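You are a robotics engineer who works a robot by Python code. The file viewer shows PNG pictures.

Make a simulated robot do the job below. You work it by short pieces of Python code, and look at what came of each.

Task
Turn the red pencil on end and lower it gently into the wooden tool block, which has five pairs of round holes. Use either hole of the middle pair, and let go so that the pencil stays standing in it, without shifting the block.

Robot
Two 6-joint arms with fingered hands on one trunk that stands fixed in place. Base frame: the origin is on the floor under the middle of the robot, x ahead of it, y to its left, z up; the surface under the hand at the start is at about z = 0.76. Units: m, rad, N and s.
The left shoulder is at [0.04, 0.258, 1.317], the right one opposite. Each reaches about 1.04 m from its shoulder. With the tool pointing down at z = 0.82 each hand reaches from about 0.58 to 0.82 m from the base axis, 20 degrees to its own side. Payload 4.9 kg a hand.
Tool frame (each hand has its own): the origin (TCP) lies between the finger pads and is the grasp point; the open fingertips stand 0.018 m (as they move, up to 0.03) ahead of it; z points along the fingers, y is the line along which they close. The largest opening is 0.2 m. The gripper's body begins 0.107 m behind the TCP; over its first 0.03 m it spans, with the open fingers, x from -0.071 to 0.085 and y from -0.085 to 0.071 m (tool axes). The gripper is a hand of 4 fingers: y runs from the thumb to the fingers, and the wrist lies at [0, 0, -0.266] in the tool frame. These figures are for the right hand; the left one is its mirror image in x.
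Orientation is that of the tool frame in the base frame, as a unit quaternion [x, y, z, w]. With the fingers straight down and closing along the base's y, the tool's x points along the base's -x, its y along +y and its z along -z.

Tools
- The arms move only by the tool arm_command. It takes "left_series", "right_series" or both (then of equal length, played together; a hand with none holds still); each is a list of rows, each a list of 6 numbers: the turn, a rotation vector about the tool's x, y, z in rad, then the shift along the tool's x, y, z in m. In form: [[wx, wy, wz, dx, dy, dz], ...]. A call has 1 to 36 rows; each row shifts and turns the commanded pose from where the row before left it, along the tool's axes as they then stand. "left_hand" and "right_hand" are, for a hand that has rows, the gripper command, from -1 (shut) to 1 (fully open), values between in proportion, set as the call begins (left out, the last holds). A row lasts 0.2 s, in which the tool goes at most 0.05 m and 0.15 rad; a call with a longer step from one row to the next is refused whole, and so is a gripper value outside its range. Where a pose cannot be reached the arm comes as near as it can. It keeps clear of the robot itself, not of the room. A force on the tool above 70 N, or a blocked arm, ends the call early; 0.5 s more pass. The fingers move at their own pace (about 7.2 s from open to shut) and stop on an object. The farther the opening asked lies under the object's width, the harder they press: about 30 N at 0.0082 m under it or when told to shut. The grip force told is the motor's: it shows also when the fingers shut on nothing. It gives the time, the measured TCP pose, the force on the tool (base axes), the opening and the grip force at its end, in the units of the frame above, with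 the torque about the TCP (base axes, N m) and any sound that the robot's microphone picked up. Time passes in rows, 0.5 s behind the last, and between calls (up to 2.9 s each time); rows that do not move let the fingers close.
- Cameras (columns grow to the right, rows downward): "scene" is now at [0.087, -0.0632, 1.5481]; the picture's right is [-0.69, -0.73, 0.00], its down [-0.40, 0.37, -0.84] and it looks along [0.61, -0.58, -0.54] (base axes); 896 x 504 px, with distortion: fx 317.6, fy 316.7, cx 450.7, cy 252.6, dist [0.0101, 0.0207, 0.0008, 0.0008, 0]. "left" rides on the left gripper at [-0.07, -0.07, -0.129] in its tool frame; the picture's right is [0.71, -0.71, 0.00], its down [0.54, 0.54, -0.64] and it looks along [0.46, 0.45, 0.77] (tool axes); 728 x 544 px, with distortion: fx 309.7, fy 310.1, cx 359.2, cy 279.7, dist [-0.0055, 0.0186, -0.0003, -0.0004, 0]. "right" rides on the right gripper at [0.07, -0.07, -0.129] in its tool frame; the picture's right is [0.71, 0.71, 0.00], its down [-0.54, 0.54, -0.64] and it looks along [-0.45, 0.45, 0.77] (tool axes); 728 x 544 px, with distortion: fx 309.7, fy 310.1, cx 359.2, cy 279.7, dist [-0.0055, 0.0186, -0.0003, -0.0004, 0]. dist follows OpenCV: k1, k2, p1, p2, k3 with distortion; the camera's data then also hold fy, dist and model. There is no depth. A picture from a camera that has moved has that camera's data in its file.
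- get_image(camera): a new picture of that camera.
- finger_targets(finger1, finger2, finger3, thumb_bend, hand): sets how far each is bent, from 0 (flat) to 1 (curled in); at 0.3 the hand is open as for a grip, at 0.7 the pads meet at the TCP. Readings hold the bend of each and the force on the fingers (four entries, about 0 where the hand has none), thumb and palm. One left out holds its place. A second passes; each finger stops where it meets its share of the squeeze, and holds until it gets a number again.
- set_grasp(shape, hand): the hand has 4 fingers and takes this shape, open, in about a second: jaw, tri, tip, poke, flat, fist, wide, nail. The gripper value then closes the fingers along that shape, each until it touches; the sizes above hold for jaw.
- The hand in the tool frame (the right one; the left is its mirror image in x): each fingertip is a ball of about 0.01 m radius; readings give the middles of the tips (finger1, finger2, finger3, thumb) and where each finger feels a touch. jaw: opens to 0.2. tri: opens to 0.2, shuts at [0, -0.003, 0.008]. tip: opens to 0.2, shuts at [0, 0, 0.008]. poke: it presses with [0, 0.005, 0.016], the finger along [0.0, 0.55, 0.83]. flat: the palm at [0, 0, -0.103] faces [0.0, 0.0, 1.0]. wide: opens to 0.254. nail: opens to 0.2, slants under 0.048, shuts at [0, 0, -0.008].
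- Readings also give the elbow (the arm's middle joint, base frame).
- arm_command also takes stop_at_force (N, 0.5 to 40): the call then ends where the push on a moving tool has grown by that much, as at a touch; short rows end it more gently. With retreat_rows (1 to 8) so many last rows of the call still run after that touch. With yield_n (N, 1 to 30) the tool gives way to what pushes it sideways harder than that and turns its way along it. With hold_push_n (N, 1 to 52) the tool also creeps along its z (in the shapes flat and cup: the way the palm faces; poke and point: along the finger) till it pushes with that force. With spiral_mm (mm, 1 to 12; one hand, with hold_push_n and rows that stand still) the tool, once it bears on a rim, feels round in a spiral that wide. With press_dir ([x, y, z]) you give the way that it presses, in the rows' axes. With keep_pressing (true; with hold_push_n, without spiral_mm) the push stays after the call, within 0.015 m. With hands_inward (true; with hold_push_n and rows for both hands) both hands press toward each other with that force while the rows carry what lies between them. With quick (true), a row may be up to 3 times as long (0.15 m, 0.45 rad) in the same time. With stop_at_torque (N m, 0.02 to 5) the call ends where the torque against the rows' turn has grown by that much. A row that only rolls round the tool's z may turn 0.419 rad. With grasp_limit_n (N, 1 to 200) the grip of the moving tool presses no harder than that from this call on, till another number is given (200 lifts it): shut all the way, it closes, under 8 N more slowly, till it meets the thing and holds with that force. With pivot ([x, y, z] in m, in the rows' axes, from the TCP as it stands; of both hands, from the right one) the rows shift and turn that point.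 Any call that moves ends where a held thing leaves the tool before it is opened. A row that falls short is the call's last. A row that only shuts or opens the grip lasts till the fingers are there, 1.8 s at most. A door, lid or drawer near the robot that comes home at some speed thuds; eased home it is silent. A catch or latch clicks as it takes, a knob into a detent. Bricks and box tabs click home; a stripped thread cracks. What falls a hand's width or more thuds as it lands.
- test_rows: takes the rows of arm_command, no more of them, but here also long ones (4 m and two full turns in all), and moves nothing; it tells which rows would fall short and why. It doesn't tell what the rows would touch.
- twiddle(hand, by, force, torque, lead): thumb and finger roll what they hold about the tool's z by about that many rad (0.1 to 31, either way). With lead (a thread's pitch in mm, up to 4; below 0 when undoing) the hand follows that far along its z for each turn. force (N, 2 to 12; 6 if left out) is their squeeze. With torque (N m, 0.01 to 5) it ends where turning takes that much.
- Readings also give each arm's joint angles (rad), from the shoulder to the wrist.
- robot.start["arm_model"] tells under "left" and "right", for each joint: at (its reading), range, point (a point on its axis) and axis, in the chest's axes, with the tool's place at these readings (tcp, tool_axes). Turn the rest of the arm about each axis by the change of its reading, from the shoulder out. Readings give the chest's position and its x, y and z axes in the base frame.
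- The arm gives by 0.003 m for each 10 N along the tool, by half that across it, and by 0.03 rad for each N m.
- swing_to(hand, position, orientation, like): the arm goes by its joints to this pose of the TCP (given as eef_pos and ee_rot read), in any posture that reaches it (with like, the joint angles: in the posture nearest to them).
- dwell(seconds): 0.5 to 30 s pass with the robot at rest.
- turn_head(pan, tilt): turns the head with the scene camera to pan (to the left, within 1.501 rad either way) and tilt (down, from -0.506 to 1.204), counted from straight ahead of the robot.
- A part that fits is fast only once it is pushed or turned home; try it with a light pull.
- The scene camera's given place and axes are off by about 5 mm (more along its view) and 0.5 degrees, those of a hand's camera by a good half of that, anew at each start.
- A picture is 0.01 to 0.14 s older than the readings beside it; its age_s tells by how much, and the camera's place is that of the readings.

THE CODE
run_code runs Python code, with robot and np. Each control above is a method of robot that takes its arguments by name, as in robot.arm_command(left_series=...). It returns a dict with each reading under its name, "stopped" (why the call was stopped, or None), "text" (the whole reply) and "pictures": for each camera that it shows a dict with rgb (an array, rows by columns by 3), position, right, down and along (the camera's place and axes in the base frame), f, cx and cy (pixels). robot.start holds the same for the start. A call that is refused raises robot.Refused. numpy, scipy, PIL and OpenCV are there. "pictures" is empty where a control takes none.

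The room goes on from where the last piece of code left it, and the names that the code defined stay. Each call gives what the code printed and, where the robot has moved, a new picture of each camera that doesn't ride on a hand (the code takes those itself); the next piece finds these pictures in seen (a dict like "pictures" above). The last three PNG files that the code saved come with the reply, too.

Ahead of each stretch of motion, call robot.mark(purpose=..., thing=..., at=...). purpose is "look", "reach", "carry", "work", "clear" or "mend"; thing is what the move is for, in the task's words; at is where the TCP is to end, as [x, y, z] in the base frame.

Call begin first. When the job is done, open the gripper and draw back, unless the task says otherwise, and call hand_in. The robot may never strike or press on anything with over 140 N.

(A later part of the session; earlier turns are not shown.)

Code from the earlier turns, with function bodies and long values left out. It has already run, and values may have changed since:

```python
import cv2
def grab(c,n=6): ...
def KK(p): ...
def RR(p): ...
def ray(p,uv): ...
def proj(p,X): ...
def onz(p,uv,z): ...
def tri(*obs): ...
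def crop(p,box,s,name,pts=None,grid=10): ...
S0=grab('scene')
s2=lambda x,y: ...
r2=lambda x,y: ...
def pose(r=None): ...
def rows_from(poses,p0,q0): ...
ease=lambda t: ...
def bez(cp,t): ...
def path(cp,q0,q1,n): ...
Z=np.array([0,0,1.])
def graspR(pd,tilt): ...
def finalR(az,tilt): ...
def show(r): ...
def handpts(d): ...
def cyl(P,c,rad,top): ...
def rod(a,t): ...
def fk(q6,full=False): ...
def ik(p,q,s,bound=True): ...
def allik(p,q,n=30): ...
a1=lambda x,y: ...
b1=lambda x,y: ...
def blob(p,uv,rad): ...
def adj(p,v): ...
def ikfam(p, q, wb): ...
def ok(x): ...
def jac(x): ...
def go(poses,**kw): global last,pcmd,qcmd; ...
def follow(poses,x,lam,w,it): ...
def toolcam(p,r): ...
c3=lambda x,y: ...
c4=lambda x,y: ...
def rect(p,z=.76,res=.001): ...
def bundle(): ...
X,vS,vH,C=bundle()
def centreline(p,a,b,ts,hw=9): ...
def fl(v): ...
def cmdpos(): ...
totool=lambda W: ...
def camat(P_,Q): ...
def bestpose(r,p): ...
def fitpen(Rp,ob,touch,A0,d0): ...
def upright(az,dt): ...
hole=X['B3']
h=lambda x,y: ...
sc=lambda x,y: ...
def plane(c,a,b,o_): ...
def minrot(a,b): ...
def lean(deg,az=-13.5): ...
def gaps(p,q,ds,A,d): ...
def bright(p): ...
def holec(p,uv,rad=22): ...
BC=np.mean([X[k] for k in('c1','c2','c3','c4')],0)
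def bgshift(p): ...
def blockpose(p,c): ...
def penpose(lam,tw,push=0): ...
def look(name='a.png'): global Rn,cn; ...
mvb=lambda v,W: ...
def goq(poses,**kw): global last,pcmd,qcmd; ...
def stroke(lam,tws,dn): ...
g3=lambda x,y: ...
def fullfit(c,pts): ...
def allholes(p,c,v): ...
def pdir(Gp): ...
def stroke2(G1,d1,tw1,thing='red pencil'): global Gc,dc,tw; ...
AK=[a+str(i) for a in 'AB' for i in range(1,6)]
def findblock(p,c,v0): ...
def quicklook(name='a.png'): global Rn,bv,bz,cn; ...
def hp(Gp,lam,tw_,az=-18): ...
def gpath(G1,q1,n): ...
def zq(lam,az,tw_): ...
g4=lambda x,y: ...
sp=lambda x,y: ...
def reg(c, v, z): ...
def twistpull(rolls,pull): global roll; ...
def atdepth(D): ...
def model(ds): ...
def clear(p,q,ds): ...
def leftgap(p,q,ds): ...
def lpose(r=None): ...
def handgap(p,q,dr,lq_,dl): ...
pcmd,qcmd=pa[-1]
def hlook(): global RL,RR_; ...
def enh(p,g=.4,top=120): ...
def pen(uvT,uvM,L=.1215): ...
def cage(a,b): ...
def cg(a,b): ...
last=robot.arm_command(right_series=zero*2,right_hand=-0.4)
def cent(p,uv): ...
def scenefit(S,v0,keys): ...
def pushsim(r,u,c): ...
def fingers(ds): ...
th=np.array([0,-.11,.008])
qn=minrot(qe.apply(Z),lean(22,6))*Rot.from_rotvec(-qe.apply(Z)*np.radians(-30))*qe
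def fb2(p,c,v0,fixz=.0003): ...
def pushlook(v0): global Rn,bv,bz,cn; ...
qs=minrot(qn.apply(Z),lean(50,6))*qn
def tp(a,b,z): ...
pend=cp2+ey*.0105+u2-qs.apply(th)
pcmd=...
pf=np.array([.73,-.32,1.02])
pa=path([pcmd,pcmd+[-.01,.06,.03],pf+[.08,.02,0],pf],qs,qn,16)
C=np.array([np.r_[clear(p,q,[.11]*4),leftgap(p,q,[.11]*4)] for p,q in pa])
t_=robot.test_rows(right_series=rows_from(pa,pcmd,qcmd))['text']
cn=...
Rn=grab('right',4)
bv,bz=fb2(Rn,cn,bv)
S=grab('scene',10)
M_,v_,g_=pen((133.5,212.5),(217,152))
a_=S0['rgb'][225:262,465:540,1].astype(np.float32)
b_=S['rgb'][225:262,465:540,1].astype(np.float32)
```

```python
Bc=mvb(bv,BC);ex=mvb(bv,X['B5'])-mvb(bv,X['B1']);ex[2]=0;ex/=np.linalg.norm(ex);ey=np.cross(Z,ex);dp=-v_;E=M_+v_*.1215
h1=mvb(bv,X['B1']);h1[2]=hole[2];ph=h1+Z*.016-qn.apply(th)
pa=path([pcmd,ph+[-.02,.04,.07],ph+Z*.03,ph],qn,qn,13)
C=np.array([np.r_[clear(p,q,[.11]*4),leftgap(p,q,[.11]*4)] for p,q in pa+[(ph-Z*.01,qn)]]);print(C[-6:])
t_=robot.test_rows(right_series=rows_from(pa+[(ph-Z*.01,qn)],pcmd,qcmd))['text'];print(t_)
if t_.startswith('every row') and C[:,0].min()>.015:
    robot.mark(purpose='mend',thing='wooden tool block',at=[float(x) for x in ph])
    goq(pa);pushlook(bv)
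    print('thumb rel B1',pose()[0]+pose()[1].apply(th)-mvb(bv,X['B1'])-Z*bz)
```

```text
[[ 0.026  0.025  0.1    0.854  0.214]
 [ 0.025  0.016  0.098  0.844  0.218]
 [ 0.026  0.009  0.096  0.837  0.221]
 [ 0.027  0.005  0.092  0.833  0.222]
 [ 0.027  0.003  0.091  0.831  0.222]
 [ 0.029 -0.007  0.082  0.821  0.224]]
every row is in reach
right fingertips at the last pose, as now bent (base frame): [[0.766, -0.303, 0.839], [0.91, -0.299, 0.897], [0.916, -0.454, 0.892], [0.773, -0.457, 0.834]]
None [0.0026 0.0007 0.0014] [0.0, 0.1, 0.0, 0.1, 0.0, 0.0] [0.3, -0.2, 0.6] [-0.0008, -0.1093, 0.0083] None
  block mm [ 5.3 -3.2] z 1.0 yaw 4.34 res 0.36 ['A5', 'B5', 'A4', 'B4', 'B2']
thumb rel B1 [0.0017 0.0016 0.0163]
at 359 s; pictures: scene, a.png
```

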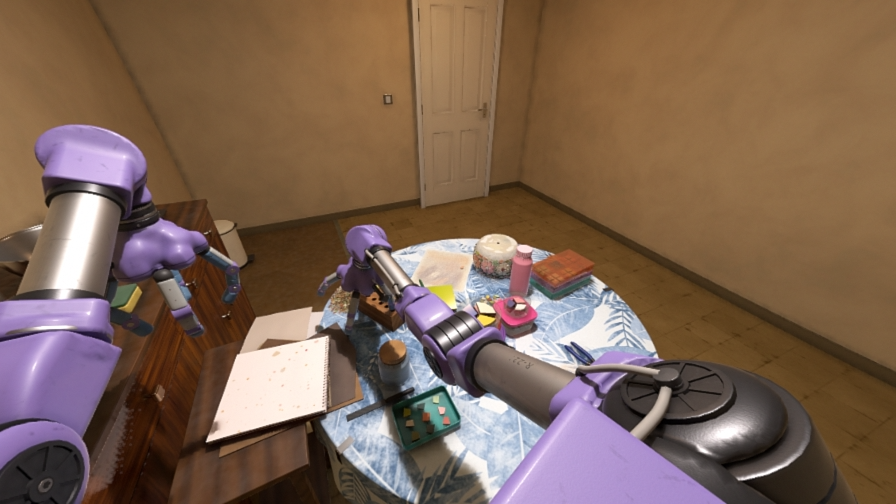

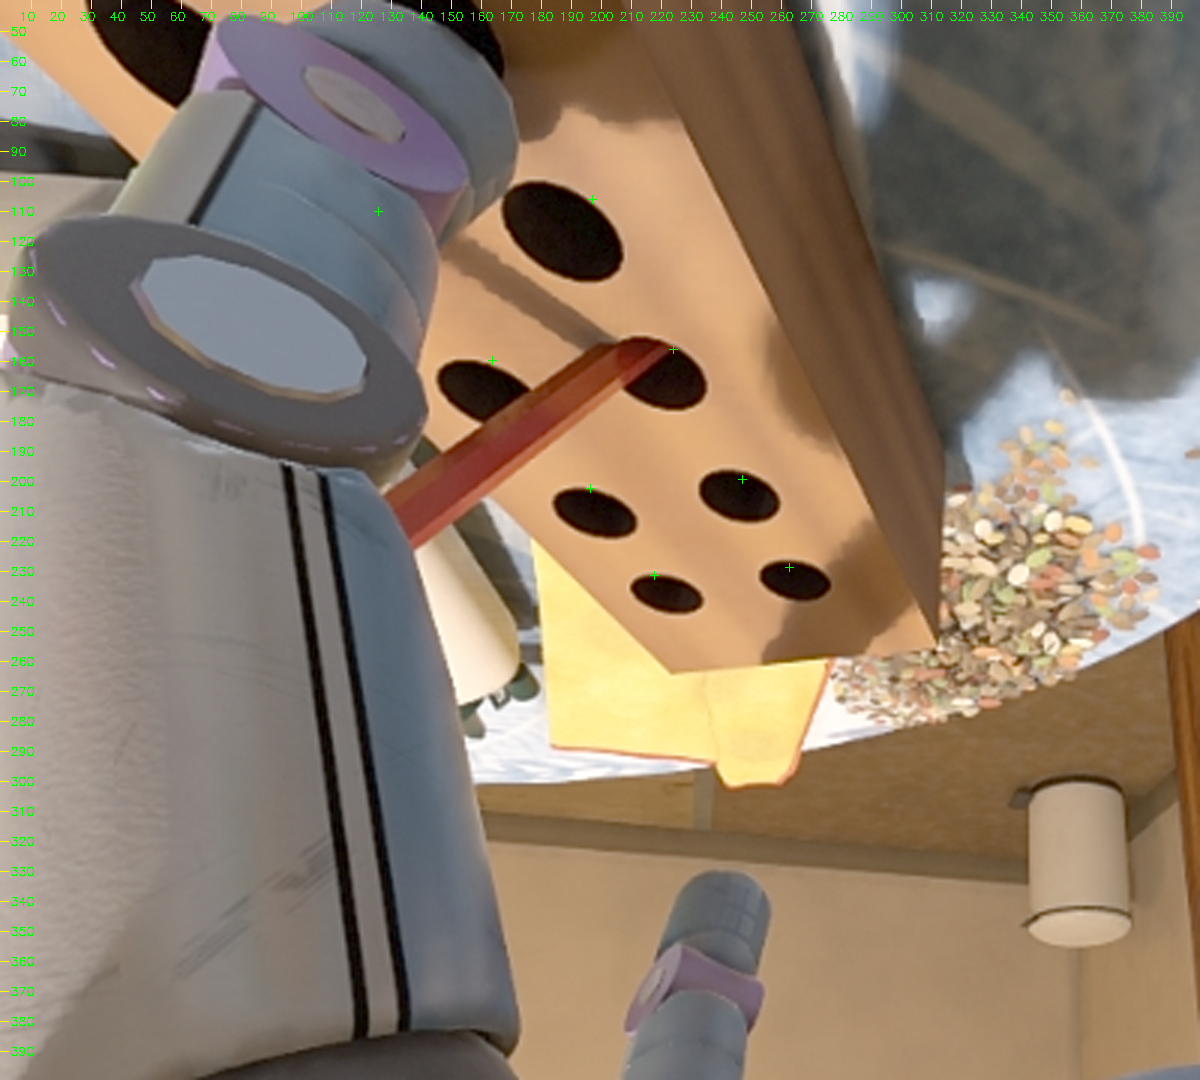

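```python
p1=pcmd+np.array([-.0012,-.002,-.0095])
robot.mark(purpose='mend',thing='wooden tool block',at=[float(x) for x in p1+[-.004,.008,0]])
goq(path([pcmd,p1+Z*.004,p1],qn,qn,5),stop_at_force=1.8)
if last['stopped']:pcmd=cmdpos().mean(0)
pushlook(bv);rel=pose()[0]+pose()[1].apply(last['right_fingertips'][3])-mvb(bv,X['B1'])-Z*bz;print('thumb rel B1',rel)
if not last['stopped'] and rel[2]<.0085 and last['right_finger forces'][4]<1.5:
    p2=pcmd+np.array([-.004,.0085,0])-rel*[1,1,0]*.5-Z*max(rel[2]-.0068,0)
    goq(path([pcmd,p2],qn,qn,6),stop_at_force=4)
    if last['stopped']:pcmd=cmdpos().mean(0)
    pushlook(np.array([.002,.001,.03]));print('thumb rel B1',pose()[0]+pose()[1].apply(last['right_fingertips'][3])-mvb(bv,X['B1'])-Z*bz)
S=grab('scene',4);crop(bright(S),(330,260,450,350),8,'c.png');bs=scenefit(S,bv,['B2','B4','B5','A4'])
```

```text
None [-0.0007 -0.0002  0.0007] [0.0, 0.0, 0.0, 0.0, 0.5, 0.0] [0.6, 0.7, -0.2] [-0.0008, -0.1093, 0.0083] [None, None, None, [-0.006, -0.1181, 0.0151]]
  block mm [ 2.8 -3.7] z -0.0 yaw 4.59 res 0.18 ['A5', 'B5', 'A4', 'B4', 'B2']
thumb rel B1 [ 0.0011 -0.0006  0.0069]
None [ 0.0008 -0.0007  0.0018] [0.0, 0.0, 0.0, 0.0, 2.3, 0.1] [0.5, -1.8, 1.0] [0.0, -0.1096, 0.0079] [None, None, None, [0.0048, -0.1112, 0.0137]]
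  block mm [ 0.6 -1.7] z 1.0 yaw 2.8 res 0.34 ['A5', 'B5', 'A4', 'B4', 'B2']
thumb rel B1 [-0.0003  0.0032  0.0076]
scene: block mm [-2.  -2.3] yaw 2.81 res 0.0 1
at 364 s; pictures: scene, a.png, c.png
```

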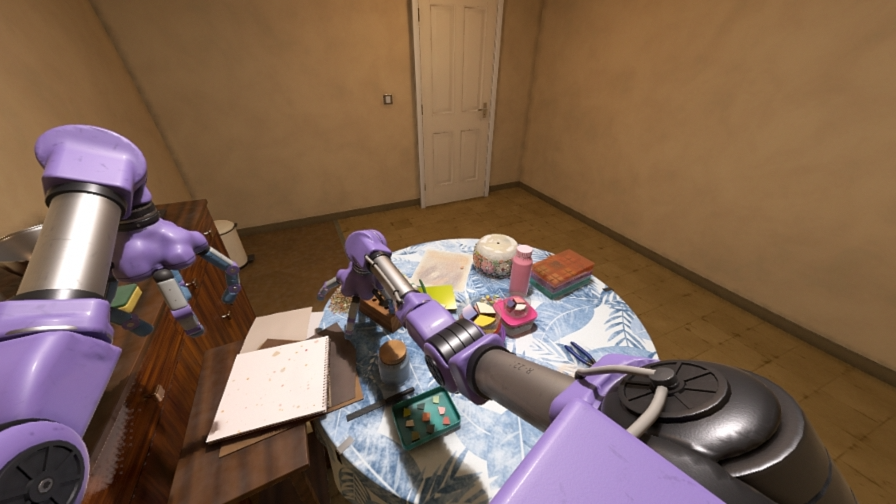

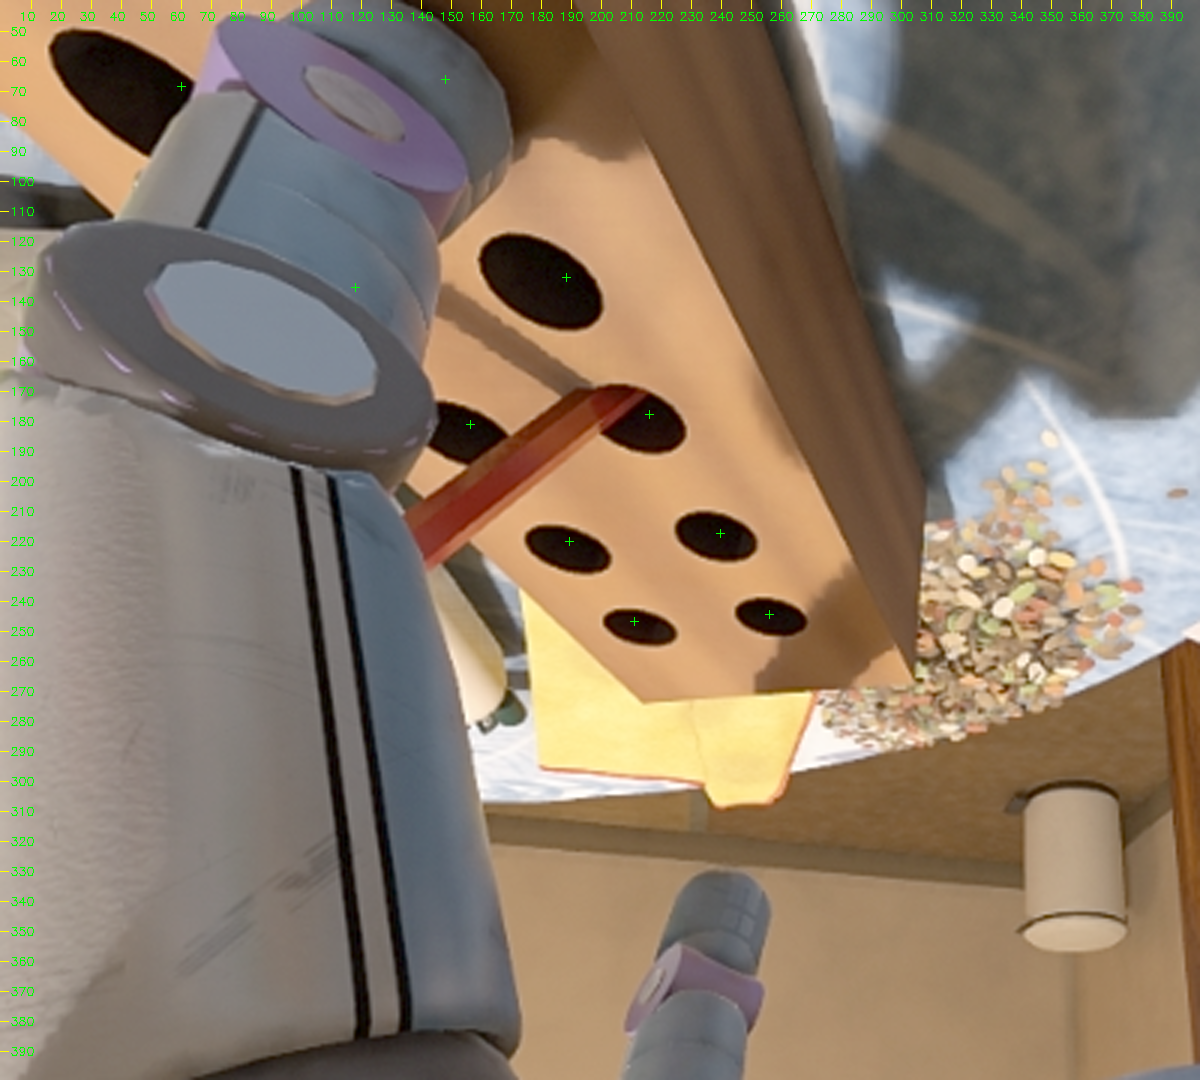

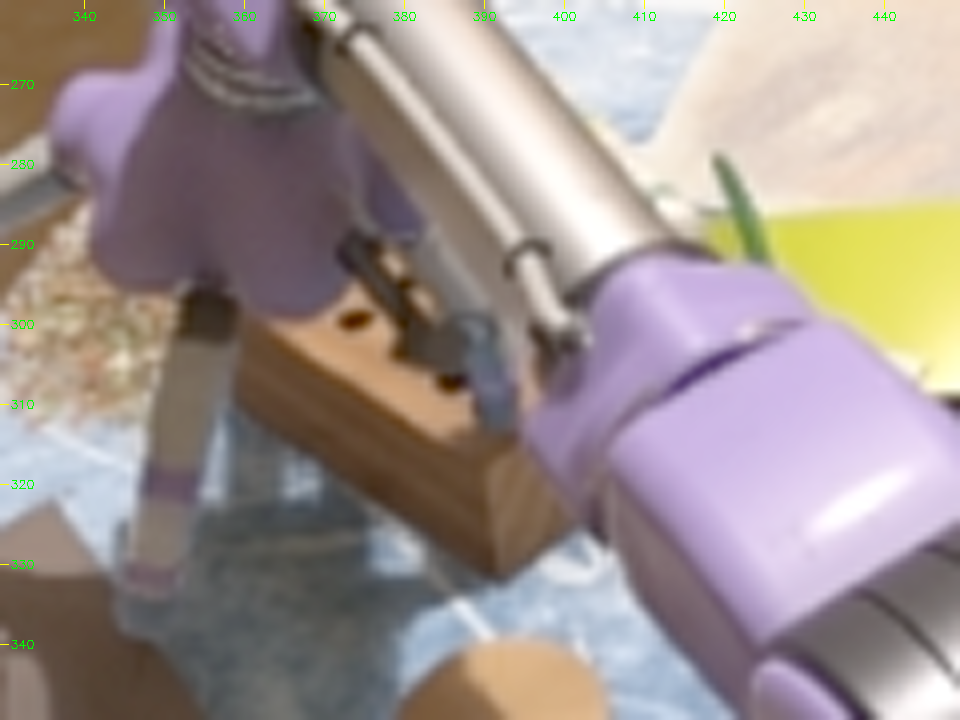

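```python
p2=pcmd+np.array([0,.0035,0])
robot.mark(purpose='mend',thing='wooden tool block',at=[float(x) for x in p2])
goq(path([pcmd,p2],qn,qn,3),stop_at_force=4)
if last['stopped']:pcmd=cmdpos().mean(0)
pushlook(np.array([.0005,0,.03]))
pf=np.array([.74,-.31,1.03])
pa=path([pcmd,pcmd+Z*.04,pcmd+[-.02,.04,.09],pf],qn,qn,14)
C=np.array([np.r_[clear(p,q,[.11]*4),leftgap(p,q,[.11]*4)] for p,q in pa]);print(C[2:].min(0))
t_=robot.test_rows(right_series=rows_from(pa,pcmd,qcmd))['text'];print(t_)
if t_.startswith('every row') and C[:,0].min()>.015:
    robot.mark(purpose='clear',thing='red pencil',at=pf.tolist())
    goq(pa)
    Rn=grab('right',3);cn=camat(*pose());crop(bright(Rn),(60,10,400,260),3.5,'a.png',proj(cn,np.array([X[k] for k in AK])))
    S=grab('scene',6);crop(bright(S),(330,260,450,350),8,'c.png')
    bv,bz=fb2(Rn,cn,bv);bs=scenefit(S,bv,['B1','B2','B4','B5','A4','A5','A1']);print(last['stopped'],[(k,last[k]) for k in last if 'sound' in k])
```

```text
None [-0.0012  0.0002  0.0019] [0.0, 0.0, 0.2, 0.1, 2.4, 0.0] [0.0, -0.4, 1.6] [0.0, -0.1096, 0.0079] [None, None, None, [0.0021, -0.1118, 0.016]]
  block mm [-1.1 -1.5] z -0.0 yaw 2.7 res 0.16 ['A5', 'B5', 'A4', 'B4', 'B2']
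[0.034 0.008 0.092 0.837 0.121]
every row is in reach
right fingertips at the last pose, as now bent (base frame): [[0.667, -0.234, 0.997], [0.812, -0.23, 1.055], [0.818, -0.386, 1.049], [0.674, -0.39, 0.992]]
  block mm [-0.2 -0.6] z 0.2 yaw 2.59 res 0.11 ['A5', 'B5', 'A4', 'B4', 'B2']
scene: block mm [-1.6 -2.4] yaw 2.36 res 0.28 5
None []
at 368 s; pictures: scene, a.png, c.png
```

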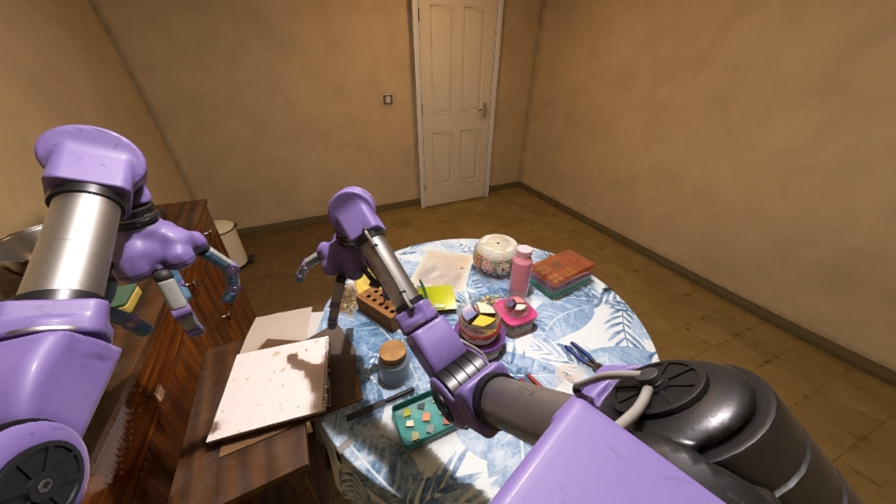

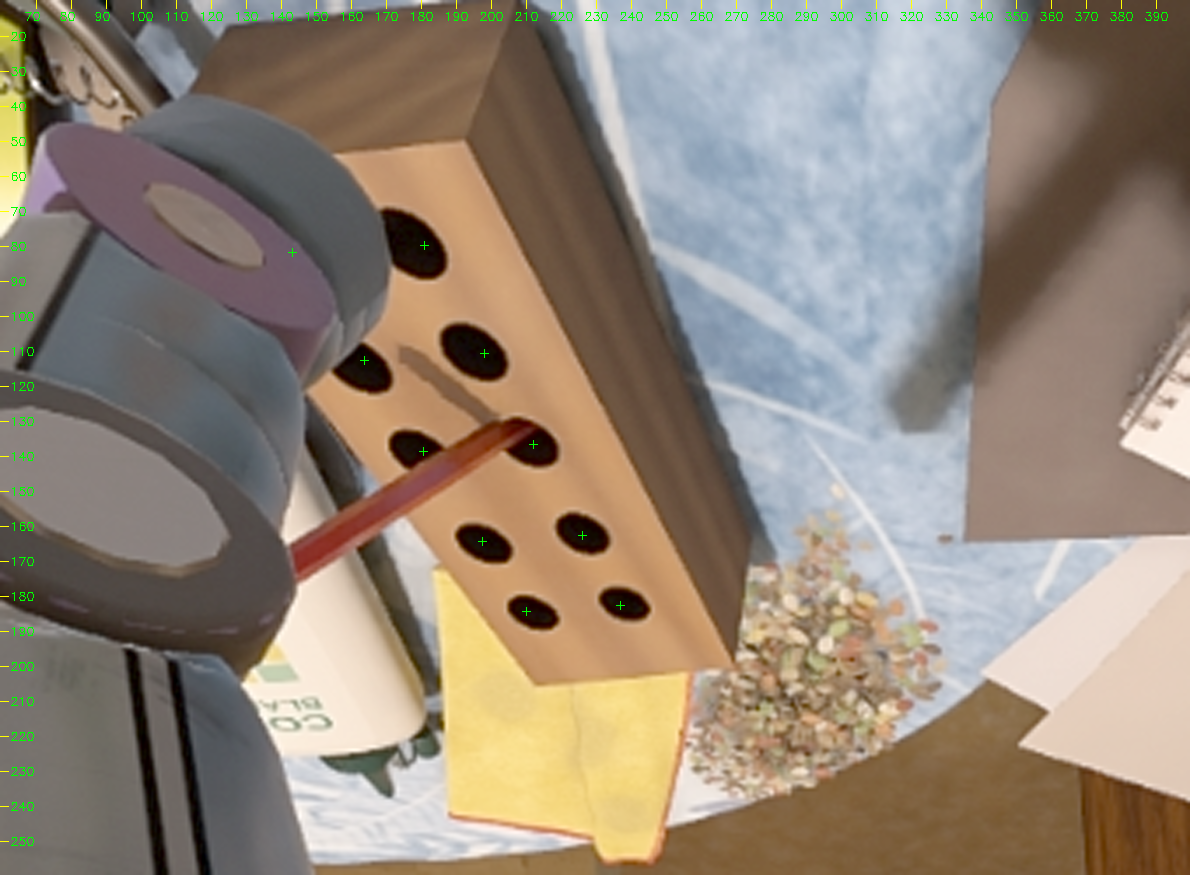

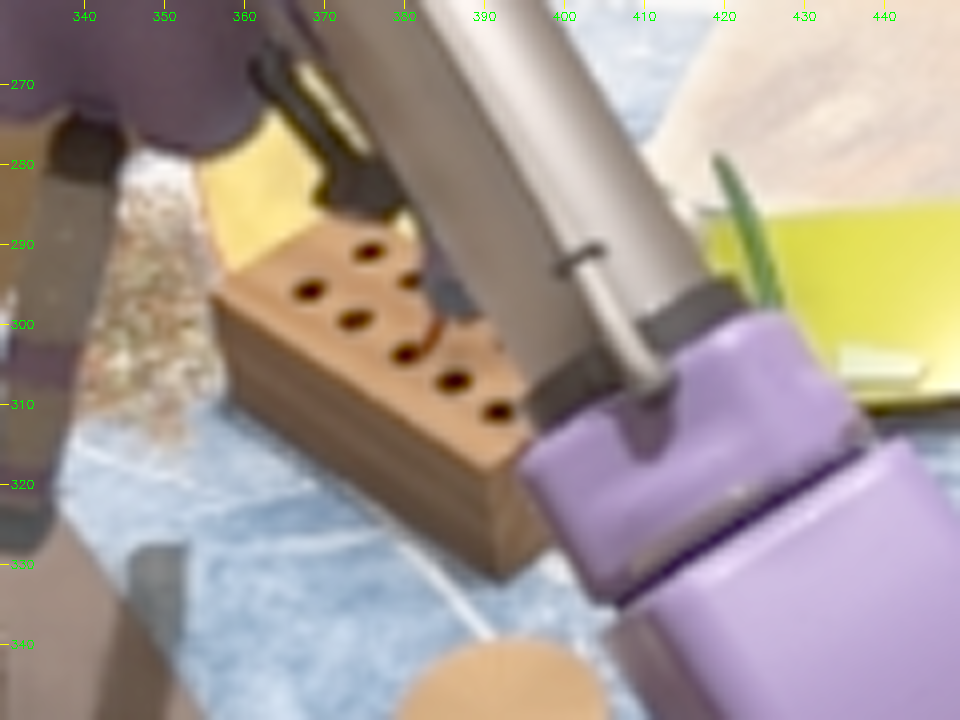

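```python
R_a=Rn;Rn=grab('right',4);fb2(Rn,cn,bv)
print('changed px',(np.abs(Rn['rgb'][100:200,140:260].astype(int)-R_a['rgb'][100:200,140:260]).max(2)>30).sum())
crop(bright(Rn),(60,10,400,260),3.5,'a.png')
print(np.linalg.norm(onz(adj(S0,vS),(417,279.3),.78)-onz(adj(S0,vS),(419.2,278.8),.78)))
```

```text
block mm [-0.2 -0.6] z 0.2 yaw 2.6 res 0.11 ['A5', 'B5', 'A4', 'B4', 'B2']
changed px 0
0.009027577825882382
at 368 s; pictures: a.png
```

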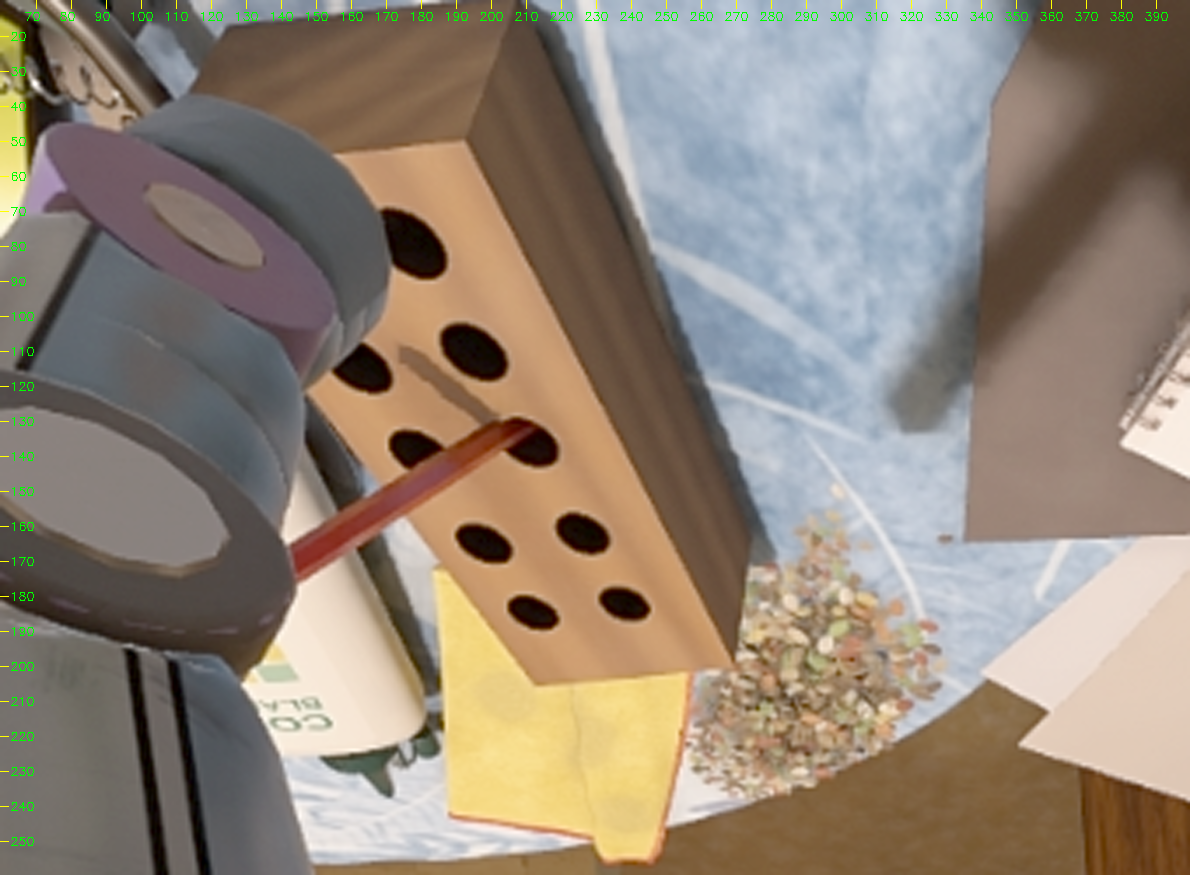

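Request:
hand_in()

```text
Handed in.
```

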